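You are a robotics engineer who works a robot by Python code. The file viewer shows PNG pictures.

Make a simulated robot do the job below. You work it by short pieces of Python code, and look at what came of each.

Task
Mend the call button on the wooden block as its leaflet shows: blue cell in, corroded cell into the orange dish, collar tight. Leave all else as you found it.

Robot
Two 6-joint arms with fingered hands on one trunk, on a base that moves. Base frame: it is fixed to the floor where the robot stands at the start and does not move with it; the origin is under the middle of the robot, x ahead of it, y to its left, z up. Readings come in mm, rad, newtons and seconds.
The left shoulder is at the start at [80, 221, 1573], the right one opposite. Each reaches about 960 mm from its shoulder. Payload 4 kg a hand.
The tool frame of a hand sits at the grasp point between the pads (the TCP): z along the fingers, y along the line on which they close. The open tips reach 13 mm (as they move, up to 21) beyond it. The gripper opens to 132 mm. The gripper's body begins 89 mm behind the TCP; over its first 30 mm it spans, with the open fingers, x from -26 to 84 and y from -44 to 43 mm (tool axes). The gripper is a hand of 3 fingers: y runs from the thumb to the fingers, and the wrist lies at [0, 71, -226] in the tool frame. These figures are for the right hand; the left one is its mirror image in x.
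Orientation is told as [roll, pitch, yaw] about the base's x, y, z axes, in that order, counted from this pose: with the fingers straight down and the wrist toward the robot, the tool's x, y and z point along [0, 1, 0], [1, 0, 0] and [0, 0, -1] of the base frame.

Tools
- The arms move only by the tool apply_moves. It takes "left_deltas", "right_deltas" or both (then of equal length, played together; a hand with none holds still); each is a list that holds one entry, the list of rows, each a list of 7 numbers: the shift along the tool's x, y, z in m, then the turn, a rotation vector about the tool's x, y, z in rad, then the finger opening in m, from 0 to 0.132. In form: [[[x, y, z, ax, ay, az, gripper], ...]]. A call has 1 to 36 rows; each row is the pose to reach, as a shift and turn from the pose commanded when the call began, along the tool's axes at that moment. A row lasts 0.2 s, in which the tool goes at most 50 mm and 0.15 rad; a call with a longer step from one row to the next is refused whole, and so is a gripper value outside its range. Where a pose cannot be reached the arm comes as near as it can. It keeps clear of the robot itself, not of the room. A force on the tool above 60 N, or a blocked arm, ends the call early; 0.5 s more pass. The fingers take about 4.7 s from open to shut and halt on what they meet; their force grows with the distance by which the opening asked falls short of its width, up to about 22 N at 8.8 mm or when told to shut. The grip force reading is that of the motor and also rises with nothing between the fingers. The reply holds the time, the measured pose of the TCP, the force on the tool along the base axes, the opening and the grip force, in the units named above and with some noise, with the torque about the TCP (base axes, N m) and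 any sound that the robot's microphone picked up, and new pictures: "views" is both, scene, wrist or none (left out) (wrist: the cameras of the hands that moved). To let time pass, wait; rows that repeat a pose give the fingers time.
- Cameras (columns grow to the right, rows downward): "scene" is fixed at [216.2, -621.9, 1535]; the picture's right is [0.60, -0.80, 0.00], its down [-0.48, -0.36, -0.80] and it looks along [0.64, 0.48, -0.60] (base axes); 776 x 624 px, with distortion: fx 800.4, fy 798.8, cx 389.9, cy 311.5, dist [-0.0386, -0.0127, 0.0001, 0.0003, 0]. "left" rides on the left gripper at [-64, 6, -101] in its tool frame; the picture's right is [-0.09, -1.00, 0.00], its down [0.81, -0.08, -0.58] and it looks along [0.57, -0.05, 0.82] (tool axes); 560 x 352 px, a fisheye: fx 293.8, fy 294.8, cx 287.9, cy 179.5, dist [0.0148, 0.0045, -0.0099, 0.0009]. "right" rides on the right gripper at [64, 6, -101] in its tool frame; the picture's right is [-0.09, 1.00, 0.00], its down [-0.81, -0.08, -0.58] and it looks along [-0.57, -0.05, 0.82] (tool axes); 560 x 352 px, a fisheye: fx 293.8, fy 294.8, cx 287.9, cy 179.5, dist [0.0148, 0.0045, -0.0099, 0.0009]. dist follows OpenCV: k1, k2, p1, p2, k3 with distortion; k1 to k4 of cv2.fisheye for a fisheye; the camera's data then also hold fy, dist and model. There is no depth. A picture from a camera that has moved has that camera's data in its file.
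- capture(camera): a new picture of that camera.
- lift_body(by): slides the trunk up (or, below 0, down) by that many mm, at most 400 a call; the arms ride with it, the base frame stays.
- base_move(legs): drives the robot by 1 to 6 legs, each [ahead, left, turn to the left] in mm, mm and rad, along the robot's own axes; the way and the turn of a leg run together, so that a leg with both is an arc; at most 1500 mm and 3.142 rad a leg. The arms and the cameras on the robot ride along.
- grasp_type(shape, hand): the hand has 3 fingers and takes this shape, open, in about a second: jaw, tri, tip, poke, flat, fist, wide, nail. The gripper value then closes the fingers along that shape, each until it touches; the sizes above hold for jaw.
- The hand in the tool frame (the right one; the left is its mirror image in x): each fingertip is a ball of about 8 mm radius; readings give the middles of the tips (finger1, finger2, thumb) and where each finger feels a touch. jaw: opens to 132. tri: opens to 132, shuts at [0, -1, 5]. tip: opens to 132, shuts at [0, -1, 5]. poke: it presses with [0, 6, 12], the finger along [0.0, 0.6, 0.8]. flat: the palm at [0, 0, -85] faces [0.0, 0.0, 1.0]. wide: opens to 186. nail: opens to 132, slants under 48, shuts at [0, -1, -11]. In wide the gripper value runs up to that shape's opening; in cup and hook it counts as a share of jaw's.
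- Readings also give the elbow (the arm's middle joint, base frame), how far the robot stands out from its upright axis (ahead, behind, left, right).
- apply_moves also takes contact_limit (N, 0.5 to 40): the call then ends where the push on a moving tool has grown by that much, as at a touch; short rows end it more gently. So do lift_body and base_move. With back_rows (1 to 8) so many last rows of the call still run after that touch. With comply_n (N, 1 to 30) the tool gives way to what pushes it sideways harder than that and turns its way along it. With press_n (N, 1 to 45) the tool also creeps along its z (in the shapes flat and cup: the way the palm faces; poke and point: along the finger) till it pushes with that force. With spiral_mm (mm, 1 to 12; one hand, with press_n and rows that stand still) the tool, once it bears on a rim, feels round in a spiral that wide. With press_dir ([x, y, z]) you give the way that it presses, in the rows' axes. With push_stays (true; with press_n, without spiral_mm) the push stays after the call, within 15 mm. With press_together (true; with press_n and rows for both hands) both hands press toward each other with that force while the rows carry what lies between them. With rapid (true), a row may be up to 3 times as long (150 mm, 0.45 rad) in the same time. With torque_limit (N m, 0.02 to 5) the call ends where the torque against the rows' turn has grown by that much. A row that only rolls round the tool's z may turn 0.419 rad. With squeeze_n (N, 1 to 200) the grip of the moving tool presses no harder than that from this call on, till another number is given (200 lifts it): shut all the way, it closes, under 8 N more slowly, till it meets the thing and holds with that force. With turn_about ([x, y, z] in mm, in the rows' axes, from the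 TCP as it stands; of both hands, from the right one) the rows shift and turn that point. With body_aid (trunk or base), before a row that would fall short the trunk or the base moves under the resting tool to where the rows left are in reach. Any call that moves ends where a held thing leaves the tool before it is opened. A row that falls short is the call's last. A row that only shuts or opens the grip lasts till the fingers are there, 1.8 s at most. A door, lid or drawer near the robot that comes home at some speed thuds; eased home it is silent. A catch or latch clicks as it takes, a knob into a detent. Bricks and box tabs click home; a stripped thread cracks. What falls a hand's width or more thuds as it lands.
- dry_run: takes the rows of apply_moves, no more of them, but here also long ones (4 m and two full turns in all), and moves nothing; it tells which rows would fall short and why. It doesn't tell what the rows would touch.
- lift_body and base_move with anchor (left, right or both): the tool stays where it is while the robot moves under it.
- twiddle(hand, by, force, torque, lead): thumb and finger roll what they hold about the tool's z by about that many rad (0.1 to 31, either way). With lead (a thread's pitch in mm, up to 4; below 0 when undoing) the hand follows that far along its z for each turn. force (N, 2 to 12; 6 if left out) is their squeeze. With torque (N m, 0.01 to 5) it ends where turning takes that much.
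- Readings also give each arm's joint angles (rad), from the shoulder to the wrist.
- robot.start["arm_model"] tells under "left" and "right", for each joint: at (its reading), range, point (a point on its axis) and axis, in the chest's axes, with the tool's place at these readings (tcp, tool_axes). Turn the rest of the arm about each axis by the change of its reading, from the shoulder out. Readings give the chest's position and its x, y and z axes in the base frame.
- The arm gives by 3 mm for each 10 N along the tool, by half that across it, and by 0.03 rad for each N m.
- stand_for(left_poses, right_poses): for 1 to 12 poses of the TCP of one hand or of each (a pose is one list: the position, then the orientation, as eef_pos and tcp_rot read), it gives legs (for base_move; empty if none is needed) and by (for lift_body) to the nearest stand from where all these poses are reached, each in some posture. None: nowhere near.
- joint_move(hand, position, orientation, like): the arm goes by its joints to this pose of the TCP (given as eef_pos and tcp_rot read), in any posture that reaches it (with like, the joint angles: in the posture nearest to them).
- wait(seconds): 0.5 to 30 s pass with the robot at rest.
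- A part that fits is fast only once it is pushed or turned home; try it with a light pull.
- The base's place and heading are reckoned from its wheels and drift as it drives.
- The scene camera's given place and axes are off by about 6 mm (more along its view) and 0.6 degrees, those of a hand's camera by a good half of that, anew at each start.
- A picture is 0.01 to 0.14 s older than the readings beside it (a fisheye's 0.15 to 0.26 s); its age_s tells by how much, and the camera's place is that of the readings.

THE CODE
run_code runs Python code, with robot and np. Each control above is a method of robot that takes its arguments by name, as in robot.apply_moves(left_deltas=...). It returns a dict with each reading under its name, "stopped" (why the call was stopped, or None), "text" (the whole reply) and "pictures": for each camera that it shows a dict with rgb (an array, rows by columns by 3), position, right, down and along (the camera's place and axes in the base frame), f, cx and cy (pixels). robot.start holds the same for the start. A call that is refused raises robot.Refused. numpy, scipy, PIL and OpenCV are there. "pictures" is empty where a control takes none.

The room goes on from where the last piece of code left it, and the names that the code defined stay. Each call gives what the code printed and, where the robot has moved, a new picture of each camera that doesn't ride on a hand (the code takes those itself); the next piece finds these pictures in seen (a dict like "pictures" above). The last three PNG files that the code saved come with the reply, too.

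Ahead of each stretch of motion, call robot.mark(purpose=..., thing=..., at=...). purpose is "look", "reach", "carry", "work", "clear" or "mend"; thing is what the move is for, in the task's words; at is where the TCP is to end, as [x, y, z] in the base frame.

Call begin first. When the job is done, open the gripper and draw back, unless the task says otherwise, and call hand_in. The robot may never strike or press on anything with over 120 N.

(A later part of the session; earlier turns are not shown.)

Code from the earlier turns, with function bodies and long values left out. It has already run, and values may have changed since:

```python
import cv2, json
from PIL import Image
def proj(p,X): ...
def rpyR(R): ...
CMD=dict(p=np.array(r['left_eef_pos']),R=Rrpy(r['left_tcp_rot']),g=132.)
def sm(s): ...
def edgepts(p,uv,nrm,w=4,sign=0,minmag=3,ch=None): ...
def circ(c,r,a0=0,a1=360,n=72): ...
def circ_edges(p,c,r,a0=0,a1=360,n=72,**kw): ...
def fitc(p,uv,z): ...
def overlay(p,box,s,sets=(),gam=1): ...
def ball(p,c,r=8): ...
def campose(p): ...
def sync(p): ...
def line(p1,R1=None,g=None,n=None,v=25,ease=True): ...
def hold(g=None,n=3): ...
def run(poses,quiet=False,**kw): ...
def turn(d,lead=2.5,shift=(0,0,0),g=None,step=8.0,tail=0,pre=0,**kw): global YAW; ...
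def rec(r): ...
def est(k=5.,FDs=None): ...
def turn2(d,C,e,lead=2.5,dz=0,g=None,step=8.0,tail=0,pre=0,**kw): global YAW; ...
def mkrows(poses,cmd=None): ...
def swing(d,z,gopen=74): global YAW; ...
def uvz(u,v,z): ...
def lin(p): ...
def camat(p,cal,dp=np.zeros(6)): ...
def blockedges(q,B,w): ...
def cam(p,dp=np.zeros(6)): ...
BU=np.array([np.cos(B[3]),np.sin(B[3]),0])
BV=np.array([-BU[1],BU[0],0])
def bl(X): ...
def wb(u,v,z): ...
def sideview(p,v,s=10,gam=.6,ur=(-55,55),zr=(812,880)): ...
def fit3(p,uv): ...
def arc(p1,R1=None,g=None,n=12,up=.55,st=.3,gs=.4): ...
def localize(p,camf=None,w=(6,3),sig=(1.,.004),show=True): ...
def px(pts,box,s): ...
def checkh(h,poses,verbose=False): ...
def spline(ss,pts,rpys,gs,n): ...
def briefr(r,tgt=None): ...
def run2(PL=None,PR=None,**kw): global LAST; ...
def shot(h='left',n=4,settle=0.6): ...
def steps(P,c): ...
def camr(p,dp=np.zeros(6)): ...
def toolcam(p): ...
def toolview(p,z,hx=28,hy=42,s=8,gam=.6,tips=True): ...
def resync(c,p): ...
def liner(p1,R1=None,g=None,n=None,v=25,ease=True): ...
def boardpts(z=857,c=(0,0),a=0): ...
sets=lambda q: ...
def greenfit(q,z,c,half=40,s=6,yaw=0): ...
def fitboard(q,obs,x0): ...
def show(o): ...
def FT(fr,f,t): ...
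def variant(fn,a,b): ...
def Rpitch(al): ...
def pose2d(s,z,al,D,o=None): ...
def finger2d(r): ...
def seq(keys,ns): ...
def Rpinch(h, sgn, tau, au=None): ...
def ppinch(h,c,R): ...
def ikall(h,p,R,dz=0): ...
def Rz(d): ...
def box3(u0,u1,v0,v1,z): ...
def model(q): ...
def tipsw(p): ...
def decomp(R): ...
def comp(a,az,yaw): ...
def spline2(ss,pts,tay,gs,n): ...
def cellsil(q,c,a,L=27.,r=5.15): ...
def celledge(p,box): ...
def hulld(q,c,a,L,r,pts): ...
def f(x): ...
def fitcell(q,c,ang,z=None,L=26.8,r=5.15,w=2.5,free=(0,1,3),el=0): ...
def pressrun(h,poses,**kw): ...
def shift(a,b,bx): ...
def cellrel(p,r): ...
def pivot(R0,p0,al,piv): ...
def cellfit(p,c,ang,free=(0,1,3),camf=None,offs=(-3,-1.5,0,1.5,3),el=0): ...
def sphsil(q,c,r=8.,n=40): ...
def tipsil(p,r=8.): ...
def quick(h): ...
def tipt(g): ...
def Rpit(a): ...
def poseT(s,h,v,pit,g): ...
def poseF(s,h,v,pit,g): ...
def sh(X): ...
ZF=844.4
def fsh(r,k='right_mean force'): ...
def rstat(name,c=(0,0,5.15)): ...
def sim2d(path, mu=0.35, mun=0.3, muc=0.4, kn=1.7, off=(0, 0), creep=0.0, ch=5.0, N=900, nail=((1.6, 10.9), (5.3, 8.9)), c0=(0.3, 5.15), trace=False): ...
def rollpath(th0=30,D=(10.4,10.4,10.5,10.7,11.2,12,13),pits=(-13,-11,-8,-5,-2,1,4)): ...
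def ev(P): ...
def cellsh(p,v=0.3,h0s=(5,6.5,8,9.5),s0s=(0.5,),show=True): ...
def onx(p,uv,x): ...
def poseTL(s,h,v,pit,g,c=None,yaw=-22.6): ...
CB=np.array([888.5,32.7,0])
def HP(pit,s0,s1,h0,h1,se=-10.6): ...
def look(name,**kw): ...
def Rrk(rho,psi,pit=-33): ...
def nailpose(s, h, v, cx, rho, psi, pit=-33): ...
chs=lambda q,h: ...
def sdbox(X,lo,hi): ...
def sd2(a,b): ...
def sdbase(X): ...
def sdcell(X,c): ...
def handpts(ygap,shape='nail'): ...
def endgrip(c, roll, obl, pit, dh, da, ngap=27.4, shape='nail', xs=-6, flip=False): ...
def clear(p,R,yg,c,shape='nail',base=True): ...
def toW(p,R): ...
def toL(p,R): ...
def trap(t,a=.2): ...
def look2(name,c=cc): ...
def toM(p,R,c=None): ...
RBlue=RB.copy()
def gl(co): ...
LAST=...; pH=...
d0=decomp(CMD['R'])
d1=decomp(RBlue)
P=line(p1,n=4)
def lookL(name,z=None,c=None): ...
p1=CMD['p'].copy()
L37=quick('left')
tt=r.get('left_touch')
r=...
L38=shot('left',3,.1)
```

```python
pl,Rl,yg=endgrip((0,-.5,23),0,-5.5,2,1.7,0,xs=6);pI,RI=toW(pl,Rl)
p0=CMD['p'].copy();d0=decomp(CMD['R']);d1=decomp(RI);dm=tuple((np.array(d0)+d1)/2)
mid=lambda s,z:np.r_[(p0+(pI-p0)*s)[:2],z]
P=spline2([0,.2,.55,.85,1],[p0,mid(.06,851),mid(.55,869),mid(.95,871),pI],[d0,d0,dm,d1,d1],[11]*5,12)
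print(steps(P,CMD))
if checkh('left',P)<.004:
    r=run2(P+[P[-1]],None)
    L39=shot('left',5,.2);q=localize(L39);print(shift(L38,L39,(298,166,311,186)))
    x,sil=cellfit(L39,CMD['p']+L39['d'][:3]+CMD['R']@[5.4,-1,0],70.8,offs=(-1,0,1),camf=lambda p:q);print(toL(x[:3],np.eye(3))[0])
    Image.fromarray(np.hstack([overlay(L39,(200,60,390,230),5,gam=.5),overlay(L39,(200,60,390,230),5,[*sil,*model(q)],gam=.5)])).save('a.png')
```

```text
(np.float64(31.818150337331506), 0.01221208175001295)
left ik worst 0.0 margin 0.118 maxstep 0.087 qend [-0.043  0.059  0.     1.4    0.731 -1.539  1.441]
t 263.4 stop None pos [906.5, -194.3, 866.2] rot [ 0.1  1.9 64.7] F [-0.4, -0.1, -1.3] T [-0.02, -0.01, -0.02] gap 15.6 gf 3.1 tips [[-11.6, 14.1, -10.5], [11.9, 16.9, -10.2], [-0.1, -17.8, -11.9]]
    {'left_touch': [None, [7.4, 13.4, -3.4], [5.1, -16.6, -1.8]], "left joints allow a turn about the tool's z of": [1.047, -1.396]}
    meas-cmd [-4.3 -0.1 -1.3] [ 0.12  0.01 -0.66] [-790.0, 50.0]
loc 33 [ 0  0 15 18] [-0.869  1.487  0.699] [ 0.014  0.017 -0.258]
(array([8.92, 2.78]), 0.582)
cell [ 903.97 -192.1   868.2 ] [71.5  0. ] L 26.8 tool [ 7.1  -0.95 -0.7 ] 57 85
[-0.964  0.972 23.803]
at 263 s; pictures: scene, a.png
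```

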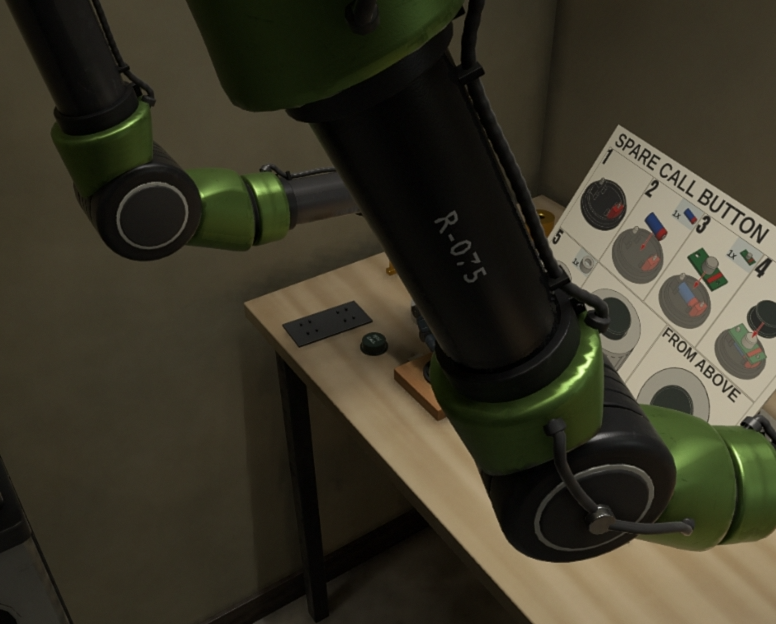

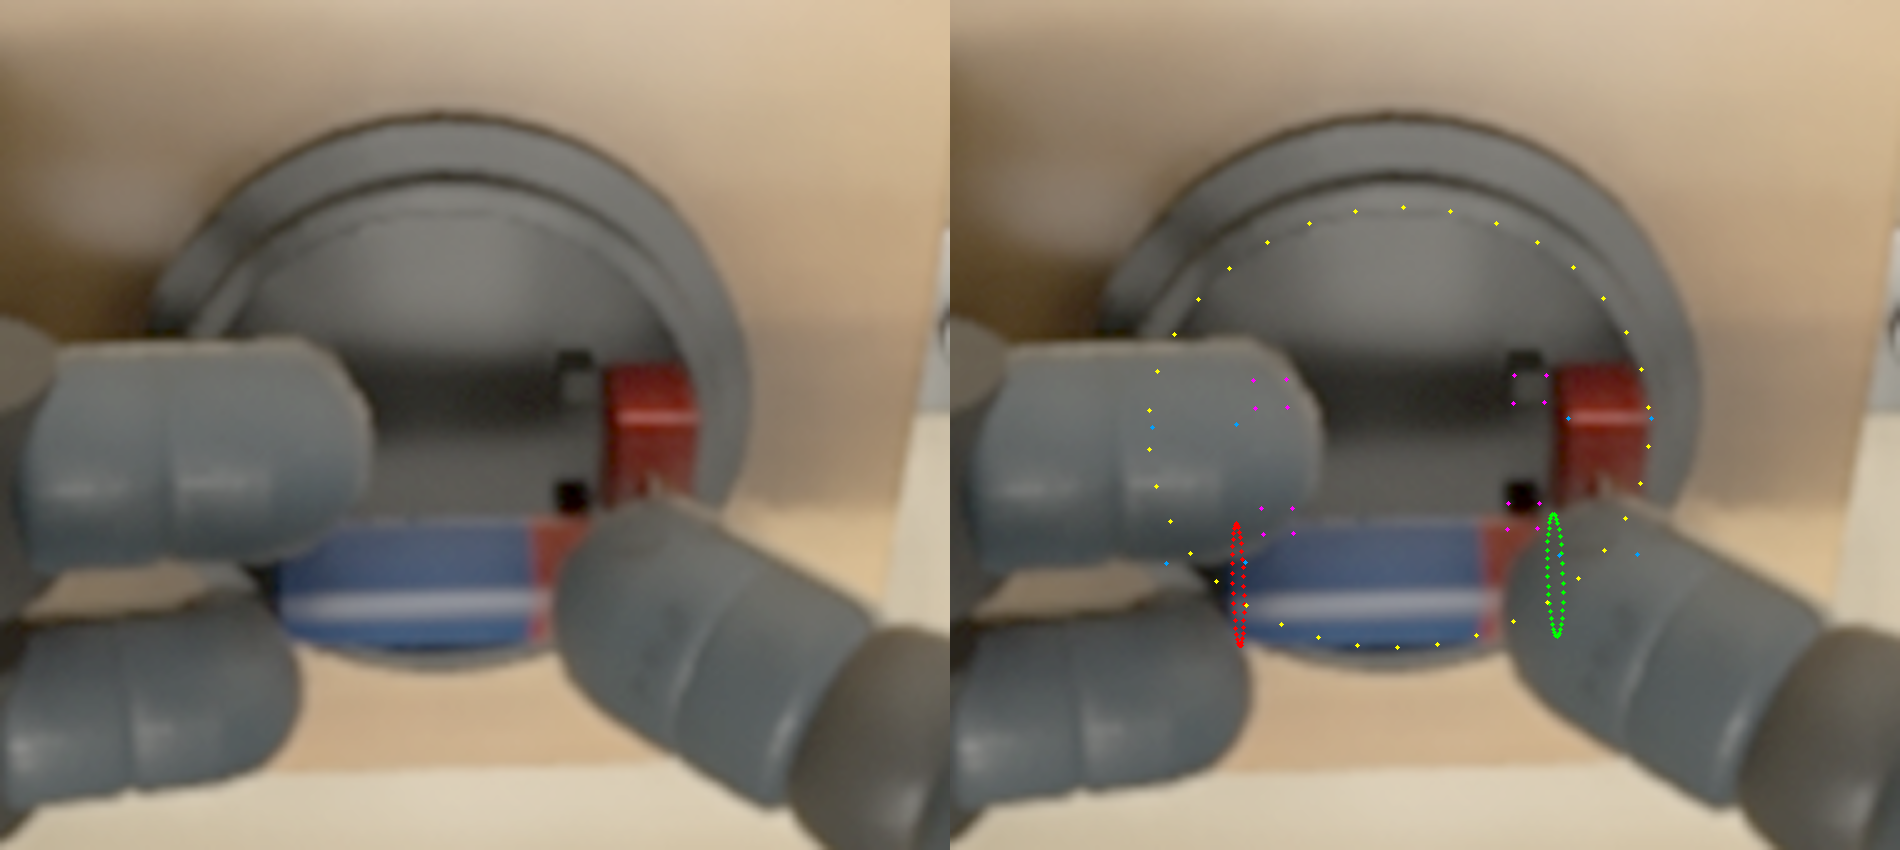

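```python
def bandv(p,q,x):
    a=np.array([np.cos(x[3]),np.sin(x[3]),0]);e=q['position']-x[:3];e-=a*(e@a);e/=np.linalg.norm(e);f_=np.cross(a,e)
    ts=np.arange(-8.3,-3,.1);im=p['rgb'].astype(np.float32);pr=[]
    for an in np.radians([-45,-30,-15,0,15,30,45]):
        uv=proj(q,x[:3]+5.15*(np.cos(an)*e+np.sin(an)*f_)+ts[:,None]*a).astype(np.float32)
        c_=cv2.remap(im,uv[None,:,0],uv[None,:,1],cv2.INTER_LINEAR)[0];pr.append(c_[:,0]-c_[:,2])
    pr=np.mean(pr,0);i0=pr.argmax();lv=(pr.max()+pr[-1])/2;i=i0+np.argmax(pr[i0:]<lv)
    return bl(x[:3]+ts[i]*a)[1]
def postv(p,q,side=7.3):
    vs=np.arange(-24.5,-12.5,.1);im=p['rgb'].astype(np.float32);pr=[]
    for h_ in (5,6.5,8,9.5):
        uv=proj(q,np.array([wb(side,v_,ZF+h_) for v_ in vs])).astype(np.float32);c_=cv2.remap(im,uv[None,:,0],uv[None,:,1],cv2.INTER_LINEAR)[0];pr.append(c_[:,0]-c_[:,1])
    pr=np.mean(pr,0);on=np.where(pr>.55*np.percentile(pr,70))[0];return vs[on[0]].round(2),vs[on[-1]].round(2)
bv=bandv(L39,q,x);pv=postv(L39,q);print(bv,pv)
dv=(np.mean(pv)+18.5-7.0)-bv;du=-bl(x[:3])[0]-.5;print(du,dv)
p1=CMD['p']+BU*du+BV*dv-[0,0,6.5]
if abs(dv)<3:
    P=line(p1,n=4);r=run2(P+[P[-1]]*2,None)
def lookI(name):
    p=shot('left',5,.1);globals()[name]=p;q=localize(p)
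    x,sil=cellfit(p,CMD['p']+p['d'][:3]+CMD['R']@[5.4,-1,0],70.8,offs=(-1,0,1),camf=lambda p:q)
    bv=bandv(p,q,x);pv=postv(p,q);print('cell',toL(x[:3],np.eye(3))[0],'band',bv,'post',pv,'band rel',bv-np.mean(pv)-18.5)
    Image.fromarray(np.hstack([overlay(p,(200,60,390,230),5,gam=.5),overlay(p,(200,60,390,230),5,[*sil,*model(q)],gam=.5)])).save('a.png')
lookI('L40')
```

```text
-5.727778969925228 (np.float64(-22.3), np.float64(-15.0))
0.4643897465238839 -1.4222210300747706
t 264.6 stop None pos [907.4, -194.8, 860.8] rot [-0.1  1.9 64.7] F [0.2, -0.4, 3.7] T [-0.02, 0.04, 0.03] gap 16.1 gf 2.4 tips [[-11.6, 14.1, -10.5], [12.4, 18.0, -9.5], [0.0, -17.1, -11.9]]
    {'left_mean force': [0.1, 0.11, 4.28], 'left_touch': [None, [6.5, 13.2, -3.4], [3.0, -15.4, -3.4]], "left joints allow a turn about the tool's z of": [1.047, -1.396]}
    meas-cmd [-3.4  0.9 -0.2] [ 0.02 -0.07 -0.6 ] [-790.0, 50.0]
loc 44 [ 0  0 27 17] [-0.548 -0.69   0.568] [-0.059  0.042 -0.381]
cell [ 903.86 -195.12  861.57] [70.7  0. ] L 26.8 tool [ 6.53 -2.37 -0.52] 52 87
cell [-0.069 -1.923 17.172] band -8.42319200192138 post (np.float64(-22.7), np.float64(-15.1)) band rel -8.023192001921382
at 265 s; pictures: scene, a.png
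```

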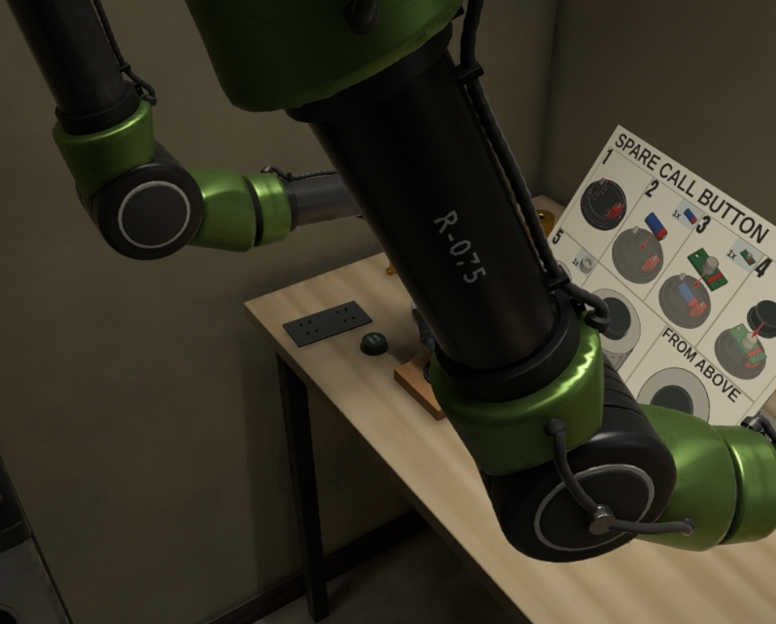

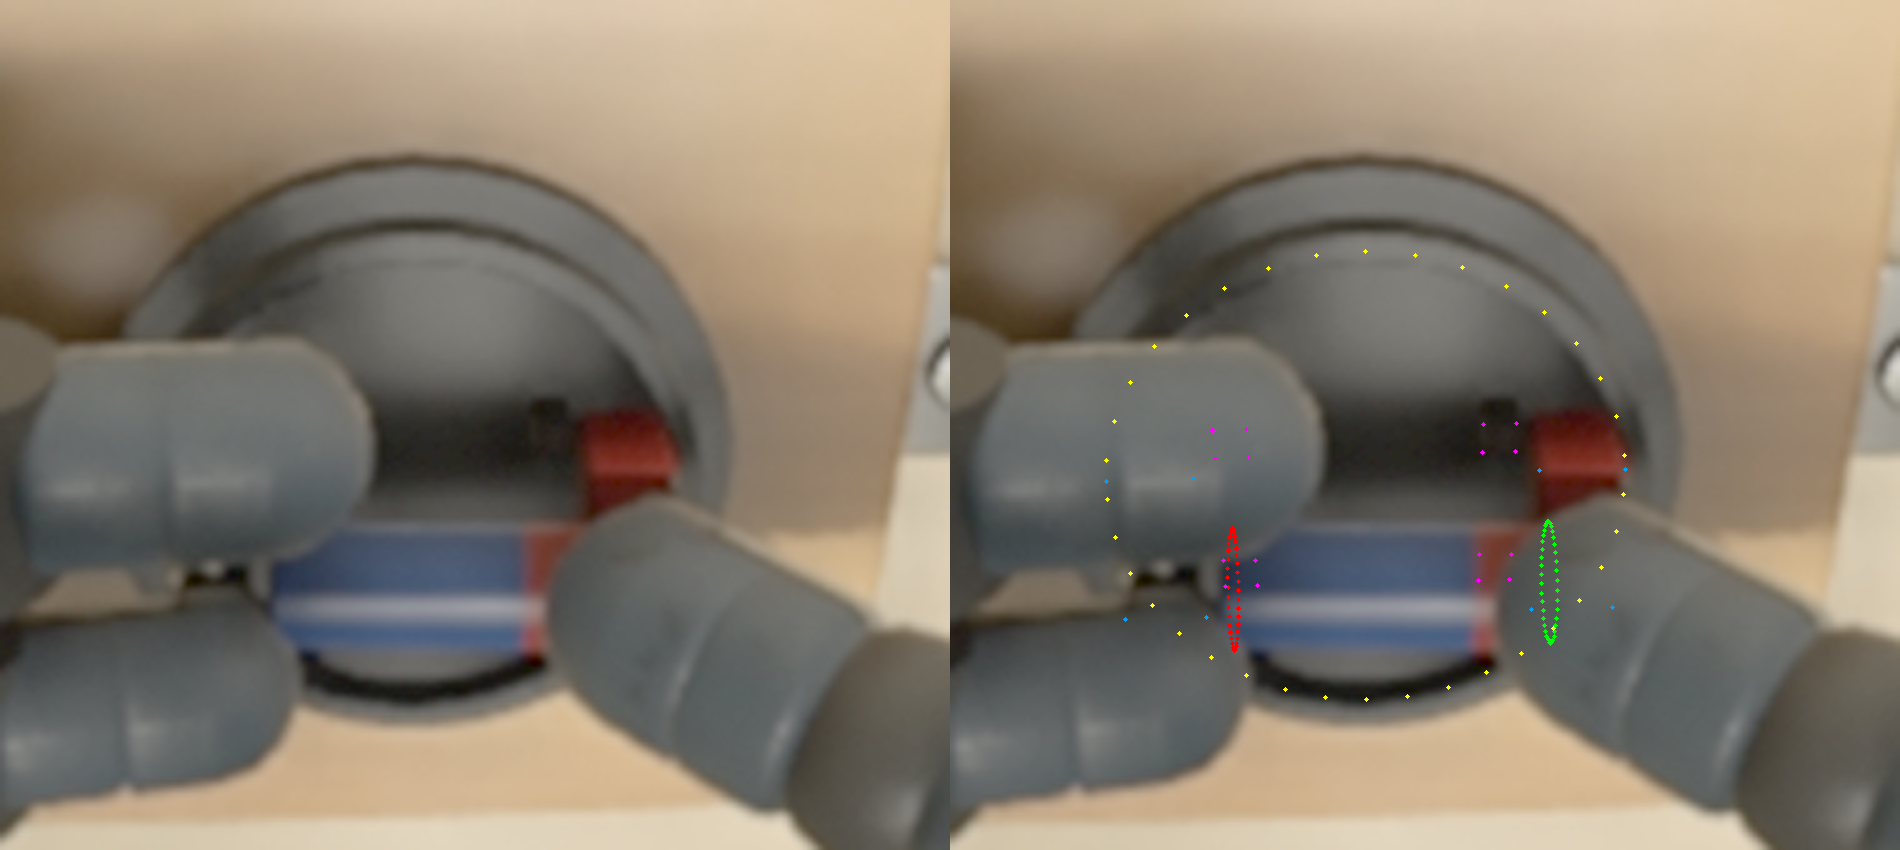

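```python
p0=CMD['p'].copy()
P=[(p0+BV*v+[0,0,z],CMD['R'],11) for v,z in ((.3,.5),(.8,.6),(1.3,.4),(1.3,0),(1.3,0),(1.3,0))]
r=run2(P,None);lookI('L41')
```

```text
t 265.9 stop None pos [907.6, -194.5, 860.8] rot [-0.1  1.9 64.7] F [0.1, -0.3, 3.3] T [-0.04, 0.04, 0.0] gap 16.1 gf 3.1 tips [[-11.6, 14.1, -10.5], [12.4, 18.0, -9.5], [0.0, -17.1, -11.9]]
    {'left_mean force': [0.34, -0.54, 2.95], 'left_touch': [None, [6.6, 13.4, -3.0], [3.8, -14.2, -4.2]], "left joints allow a turn about the tool's z of": [1.047, -1.396]}
    meas-cmd [-3.6 -0.  -0.2] [ 0.02 -0.07 -0.6 ] [-790.0, 50.0]
loc 45 [ 0  0 28 17] [-0.537 -1.776  0.639] [-0.07   0.036 -0.439]
cell [ 904.34 -194.75  861.64] [70.  0.] L 26.8 tool [ 6.13 -3.12 -0.57] 52 85
cell [ 0.253 -1.412 17.243] band -8.110989011689359 post (np.float64(-22.6), np.float64(-15.0)) band rel -7.810989011689358
at 266 s; pictures: scene, a.png
```

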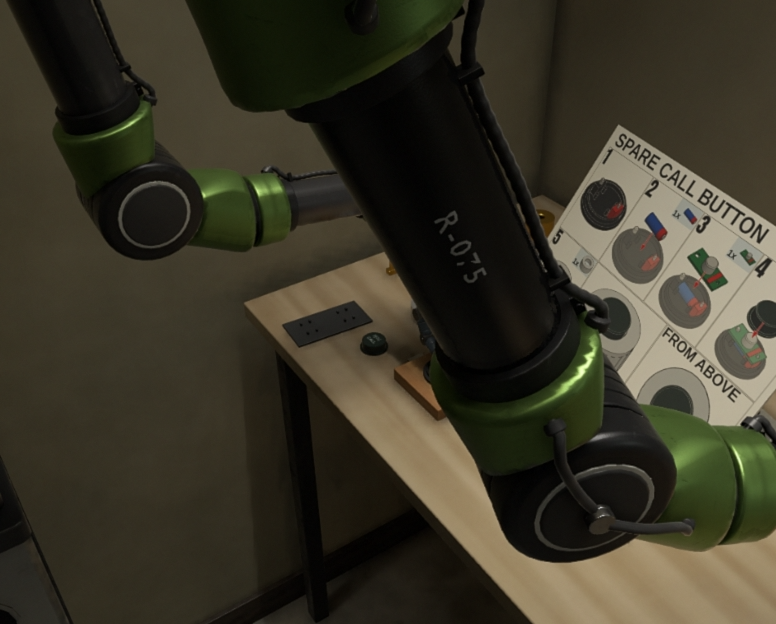

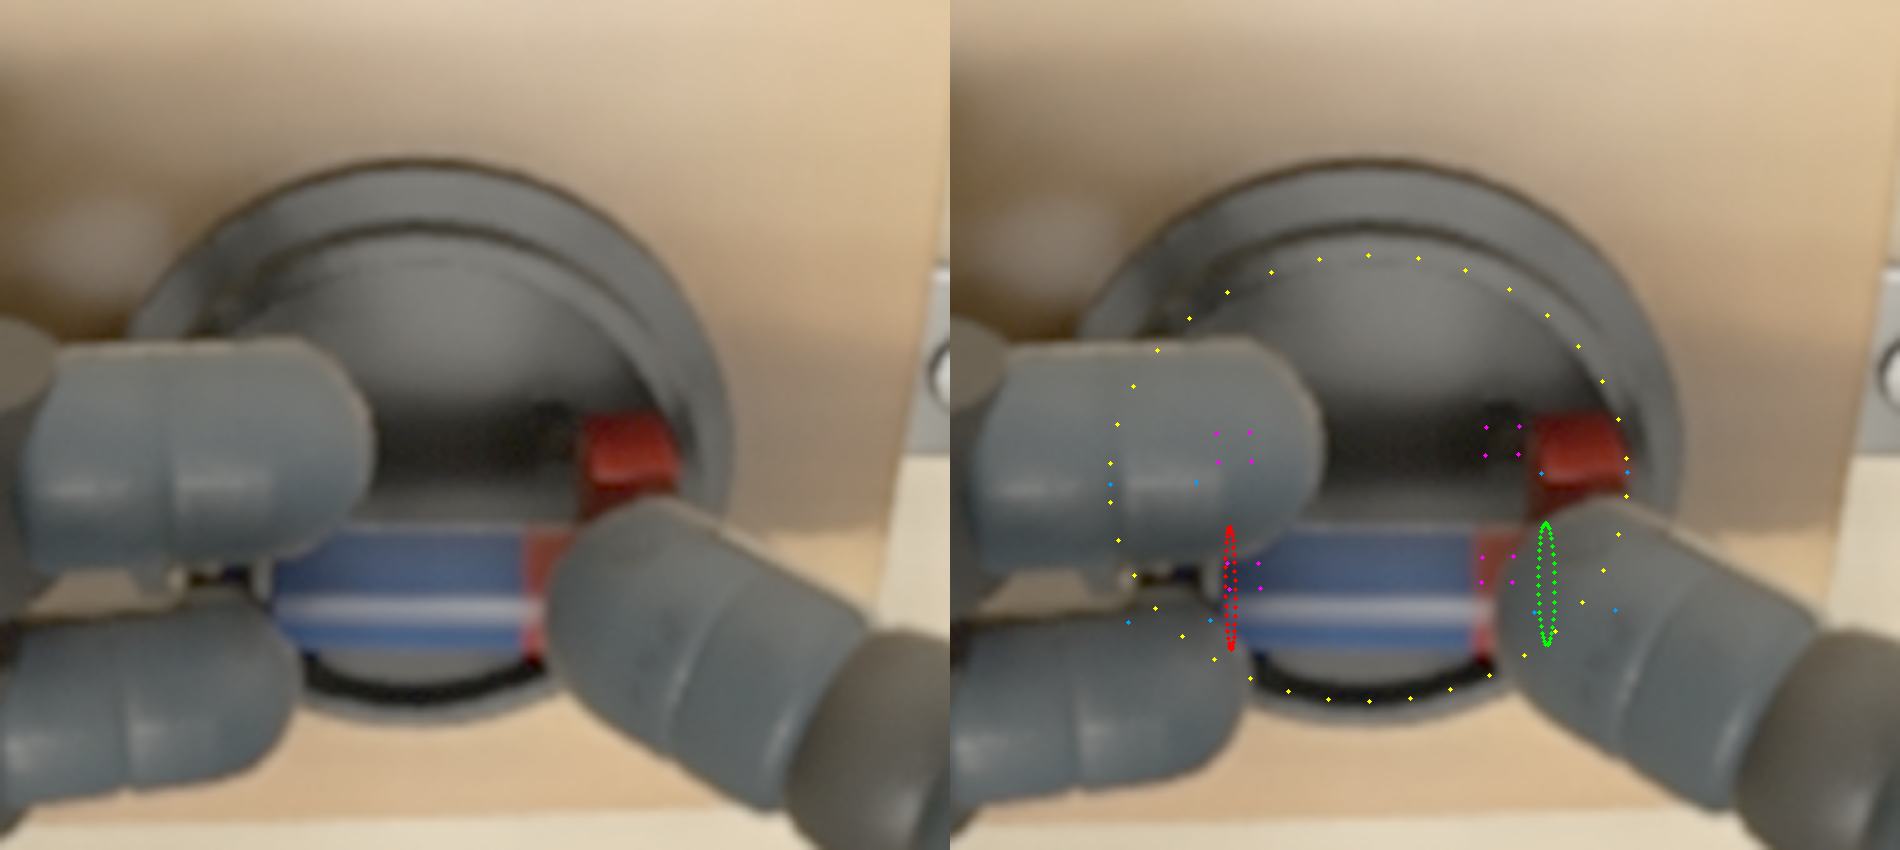

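```python
p0=CMD['p'].copy()
P=[(p0+BV*v-BU*.3+[0,0,z],CMD['R'],11) for v,z in ((.5,.2),(1.0,0),(1.0,0),(1.0,0),(1.0,0))]
r=run2(P,None);lookI('L42')
```

```text
t 267.0 stop None pos [907.5, -194.4, 860.8] rot [-0.1  2.1 64.7] F [0.7, -1.2, 3.7] T [-0.07, 0.03, 0.0] gap 16.1 gf 3.0 tips [[-11.6, 14.1, -10.5], [12.4, 18.0, -9.5], [0.0, -17.1, -11.9]]
    {'left_mean force': [0.26, -1.21, 3.53], 'left_touch': [None, [6.5, 13.2, -3.4], [4.2, -15.5, -4.5]], "left joints allow a turn about the tool's z of": [1.047, -1.396]}
    meas-cmd [-3.7 -1.  -0.2] [-0.11 -0.08 -0.59] [-790.0, 50.0]
loc 45 [ 0  0 28 17] [-0.505 -2.59   0.663] [-0.082  0.036 -0.444]
cell [ 904.44 -194.38  861.67] [69.5  0. ] L 26.8 tool [ 5.79 -3.71 -0.57] 48 86
cell [ 0.236 -1.033 17.267] band -7.830815014295001 post (np.float64(-22.5), np.float64(-14.8)) band rel -7.680815014295003
at 267 s; pictures: scene, a.png
```

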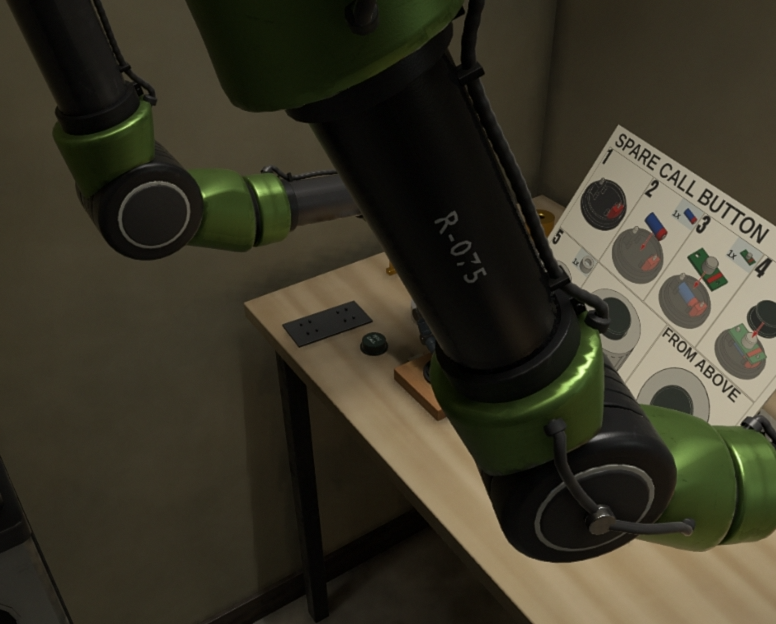

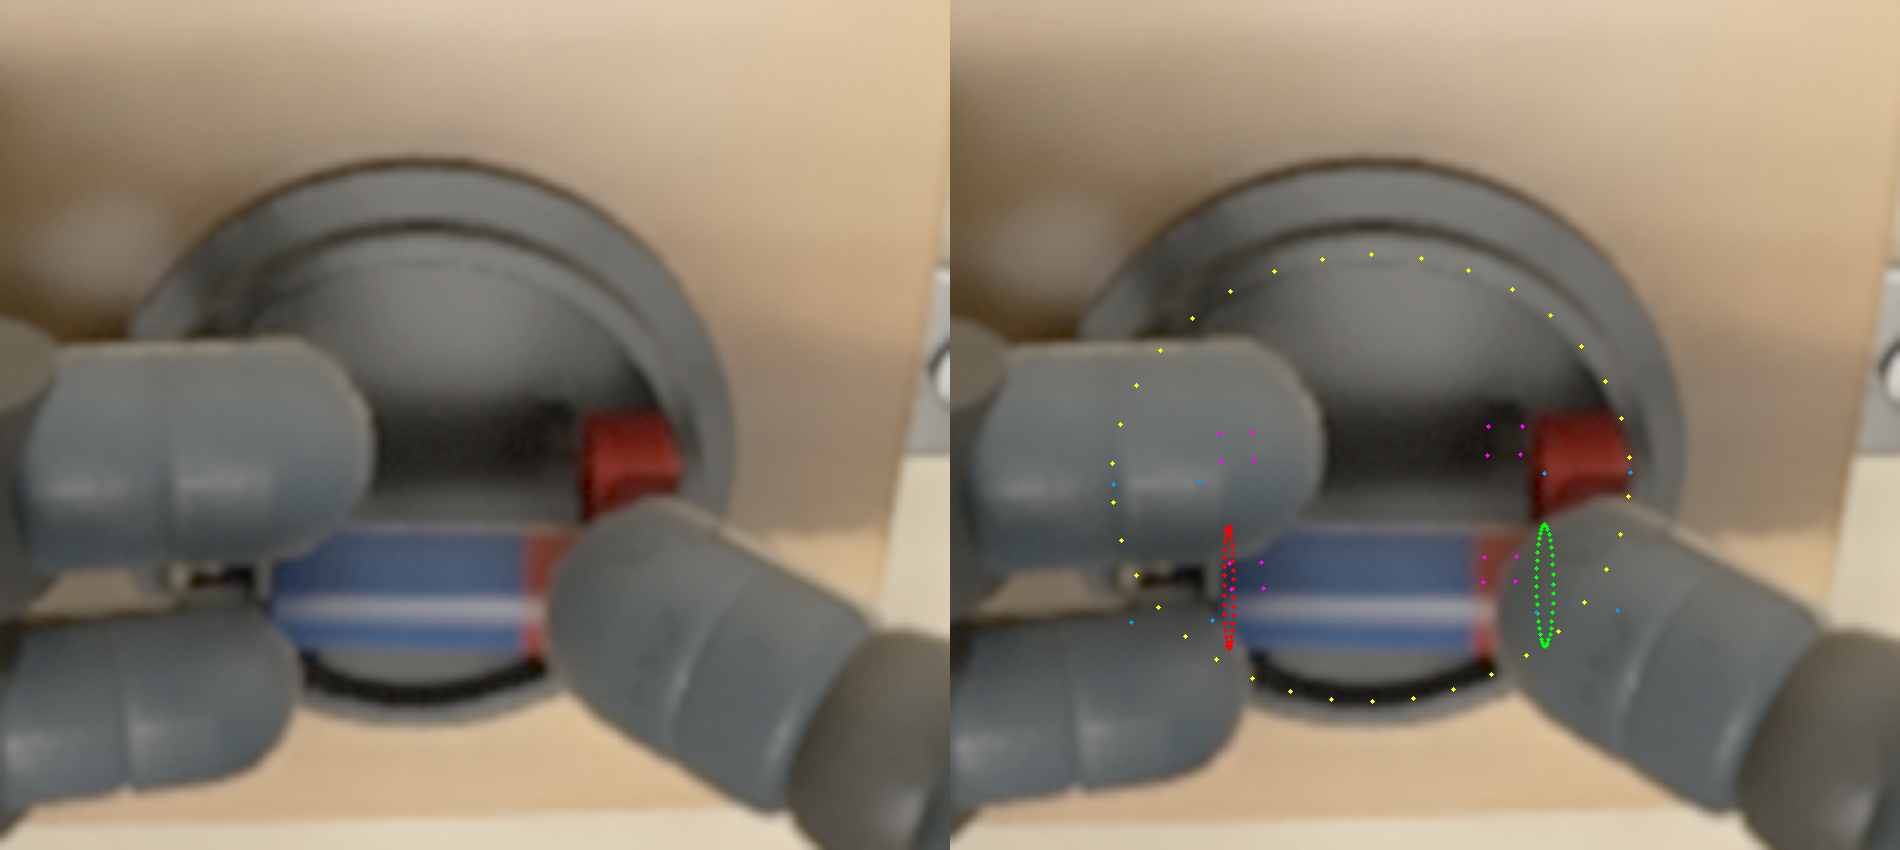

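```python
p0=CMD['p'].copy()
P=[(p0+[0,0,z],CMD['R'],11) for z in (.9,1.6,1.6,1.6)]
r=run2(P,None);lookI('L43')
```

```text
t 267.9 stop None pos [908.5, -193.1, 862.7] rot [-0.1  1.5 64.9] F [0.4, -0.1, -0.1] T [0.04, 0.01, 0.0] gap 16.0 gf 2.7 tips [[-11.6, 14.1, -10.5], [12.4, 18.0, -9.5], [0.0, -18.5, -12.1]]
    {'left_mean force': [-0.3, 0.3, 0.33], 'left_touch': [None, [7.4, 13.6, -3.1], [4.4, -15.8, -2.1]], "left joints allow a turn about the tool's z of": [1.047, -1.396]}
    meas-cmd [-2.7  0.3  0.1] [ 0.41 -0.32 -0.48] [-790.0, 50.0]
loc 44 [ 0  0 28 16] [ 0.713 -0.757 -0.72 ] [-0.062  0.02  -0.37 ]
cell [ 905.46 -193.3   861.88] [70.9  0. ] L 26.8 tool [ 5.32 -2.26  0.76] 60 87
cell [ 0.843  0.324 17.484] band -6.3756742303424465 post (np.float64(-22.3), np.float64(-15.0)) band rel -6.225674230342449
at 268 s; pictures: scene, a.png
```

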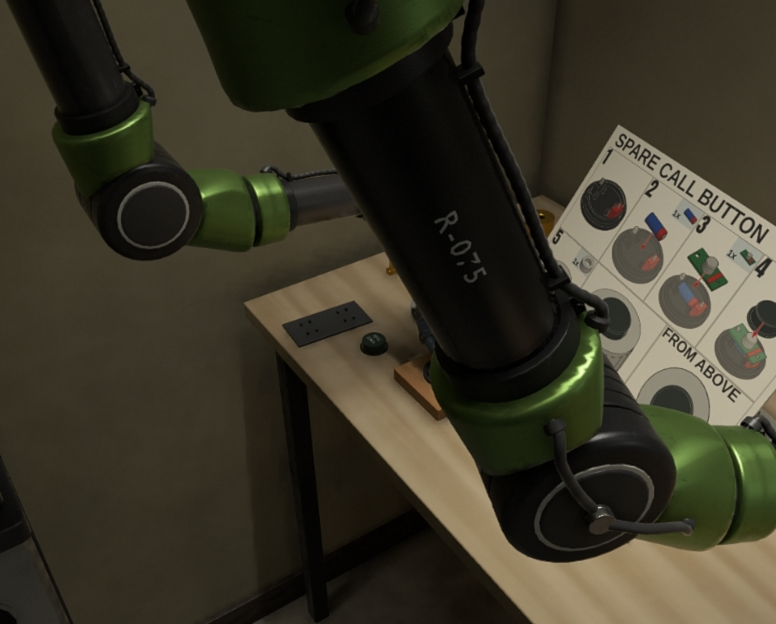

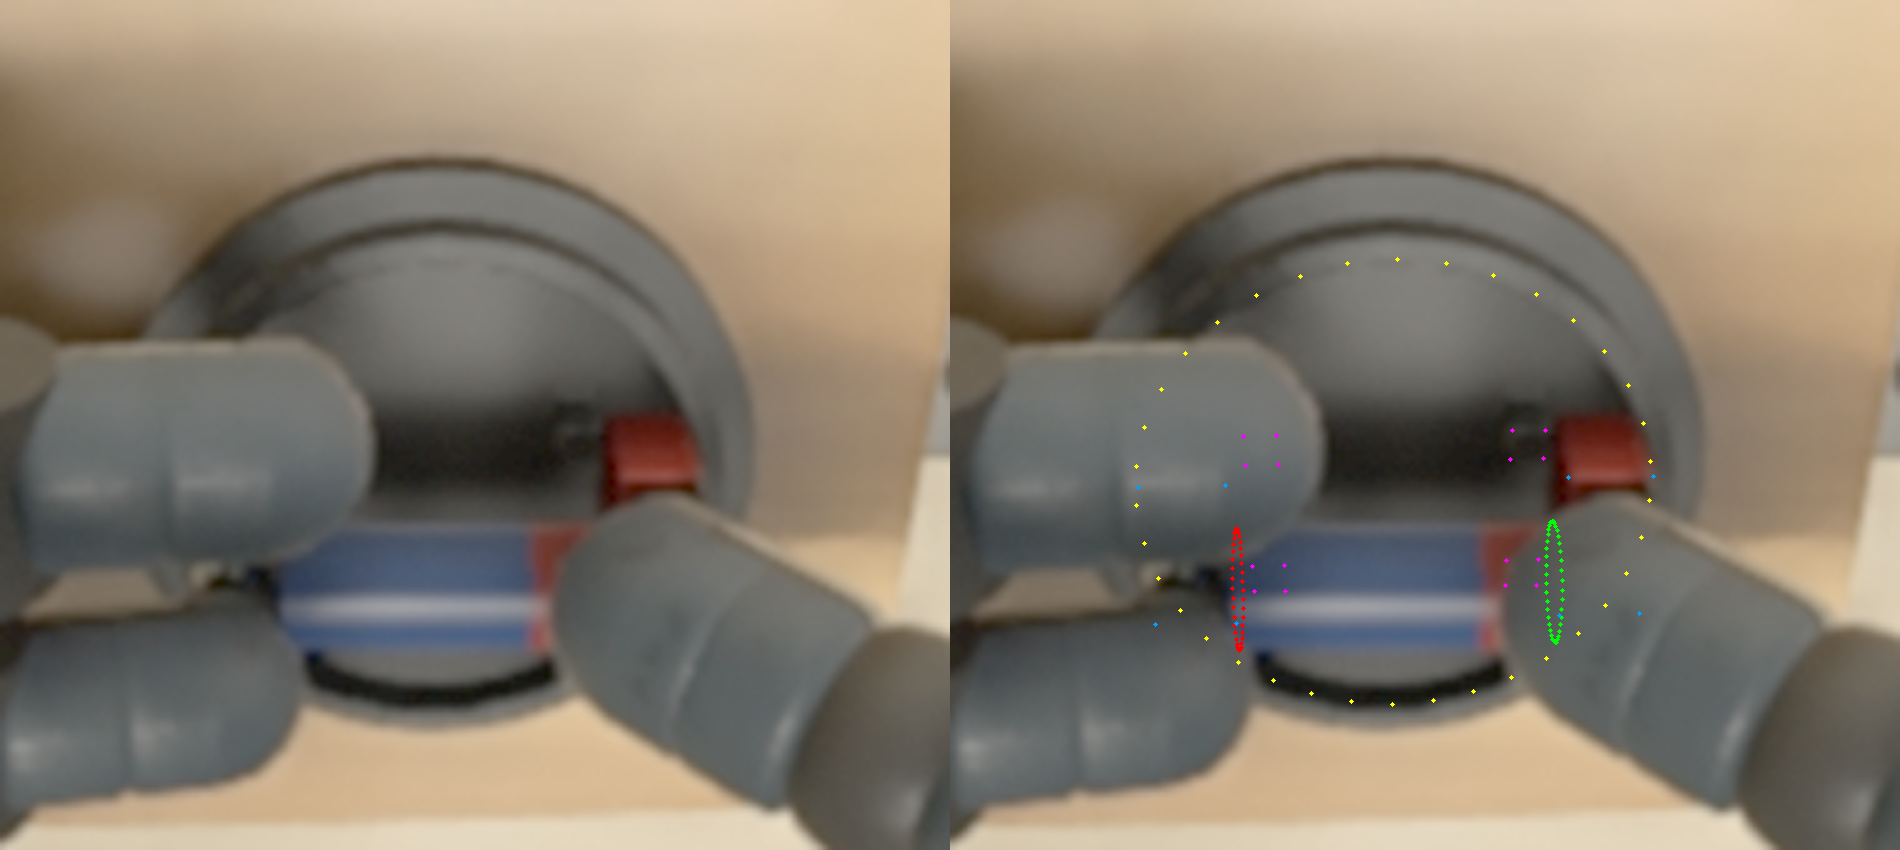

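```python
p0=CMD['p'].copy()
P=[(p0-.6*BU-.15*BV+[0,0,-z],CMD['R'],11) for z in (.6,1.4,2.2,3,3,3)]
r=run2(P,None);lookI('L44')
```

```text
t 269.2 stop None pos [906.9, -194.0, 859.7] rot [-0.1  1.5 64.9] F [-0.7, -0.1, 3.5] T [-0.02, 0.01, 0.01] gap 16.0 gf 3.0 tips [[-11.6, 14.1, -10.5], [12.0, 16.8, -10.8], [0.0, -18.5, -12.1]]
    {'left_mean force': [-0.57, 0.38, 3.0], 'left_touch': [None, [6.8, 14.0, -2.7], [4.2, -15.6, -1.8]], "left joints allow a turn about the tool's z of": [1.047, -1.396]}
    meas-cmd [-3.7 -0.6  0.1] [ 0.41 -0.32 -0.48] [-790.0, 50.0]
loc 46 [ 0  1 28 17] [-0.844 -0.558 -0.102] [-0.005  0.017 -0.207]
cell [ 903.14 -193.36  859.5 ] [70.8  0. ] L 26.8 tool [ 6.83 -3.09  0.17] 58 84
cell [-1.335 -0.492 15.102] band -7.092019331124155 post (np.float64(-22.6), np.float64(-15.1)) band rel -6.742019331124155
at 269 s; pictures: scene, a.png
```

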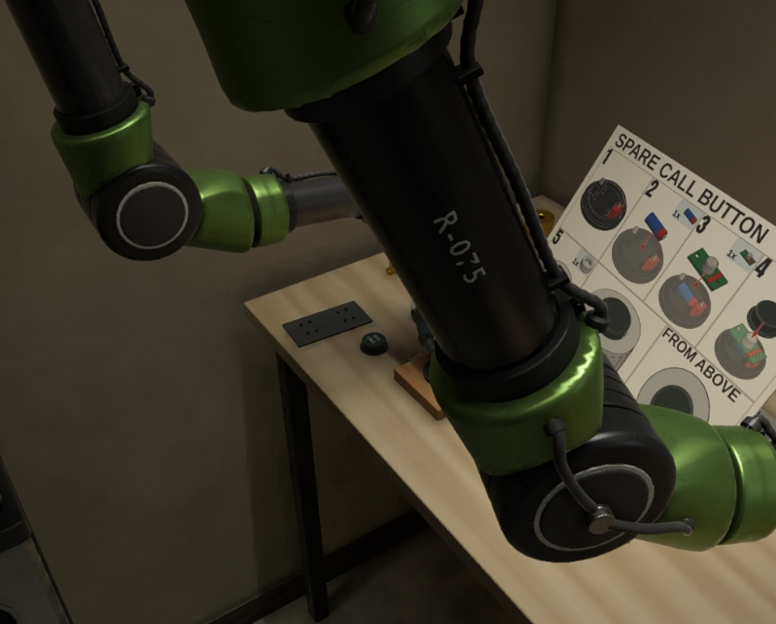

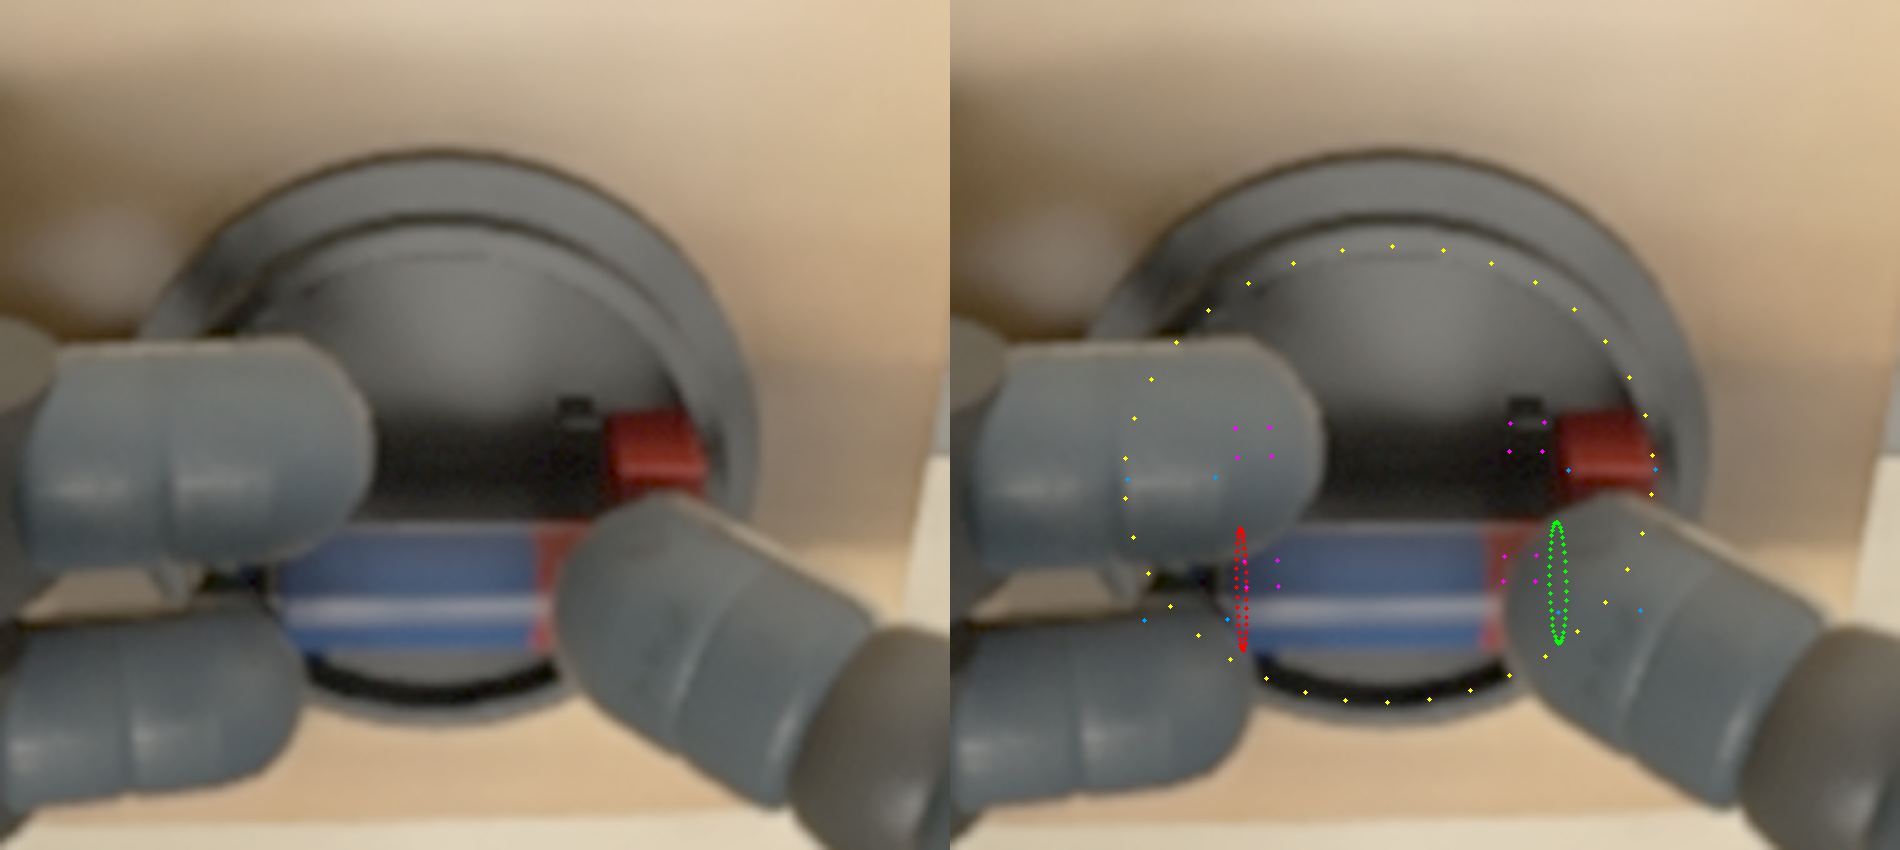

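```python
p0=CMD['p'].copy()
robot.mark(purpose='clear',thing='blue cell',at=(p0+[0,0,14]).round(1).tolist())
P=[(p0,CMD['R'],21)]+[(p0+[0,0,z],CMD['R'],21) for z in (0.3,2,6,11,14)]
r=run2(P,None)
L45=shot('left',5,.2);q=localize(L45)
x,sil=cellfit(L45,wb(0,0,ZF+5.2),70.8,offs=(-1,0,1),camf=lambda p:q);print(toL(x[:3],np.eye(3))[0],bandv(L45,q,x))
Image.fromarray(np.hstack([overlay(L45,(200,50,390,220),5,gam=.5),overlay(L45,(200,50,390,220),5,[*sil,*model(q)],gam=.5)])).save('a.png')
```

```text
t 271.6 stop None pos [907.2, -192.7, 872.6] rot [-0.1  1.5 64.9] F [-0.1, -0.8, -0.3] T [-0.03, -0.02, 0.0] gap 21.4 gf 0.1 tips [[-12.4, 19.1, -11.0], [11.8, 17.8, -11.1], [0.0, -19.6, -12.3]]
    {"left joints allow a turn about the tool's z of": [0.873, -1.396]}
    meas-cmd [-3.4  0.7 -1. ] [ 0.41 -0.32 -0.48] [-790.0, 50.0]
loc 35 [ 0  0 16 19] [ 0.402 -0.518 -0.362] [-0.003 -0.02  -0.191]
cell [ 905.75 -193.36  849.6 ] [71.8  0. ] L 26.8 tool [ 4.45 -1.17 24.02] 81 114
[1.133 0.361 5.2  ] -6.43771316576167
at 272 s; pictures: scene, a.png
```

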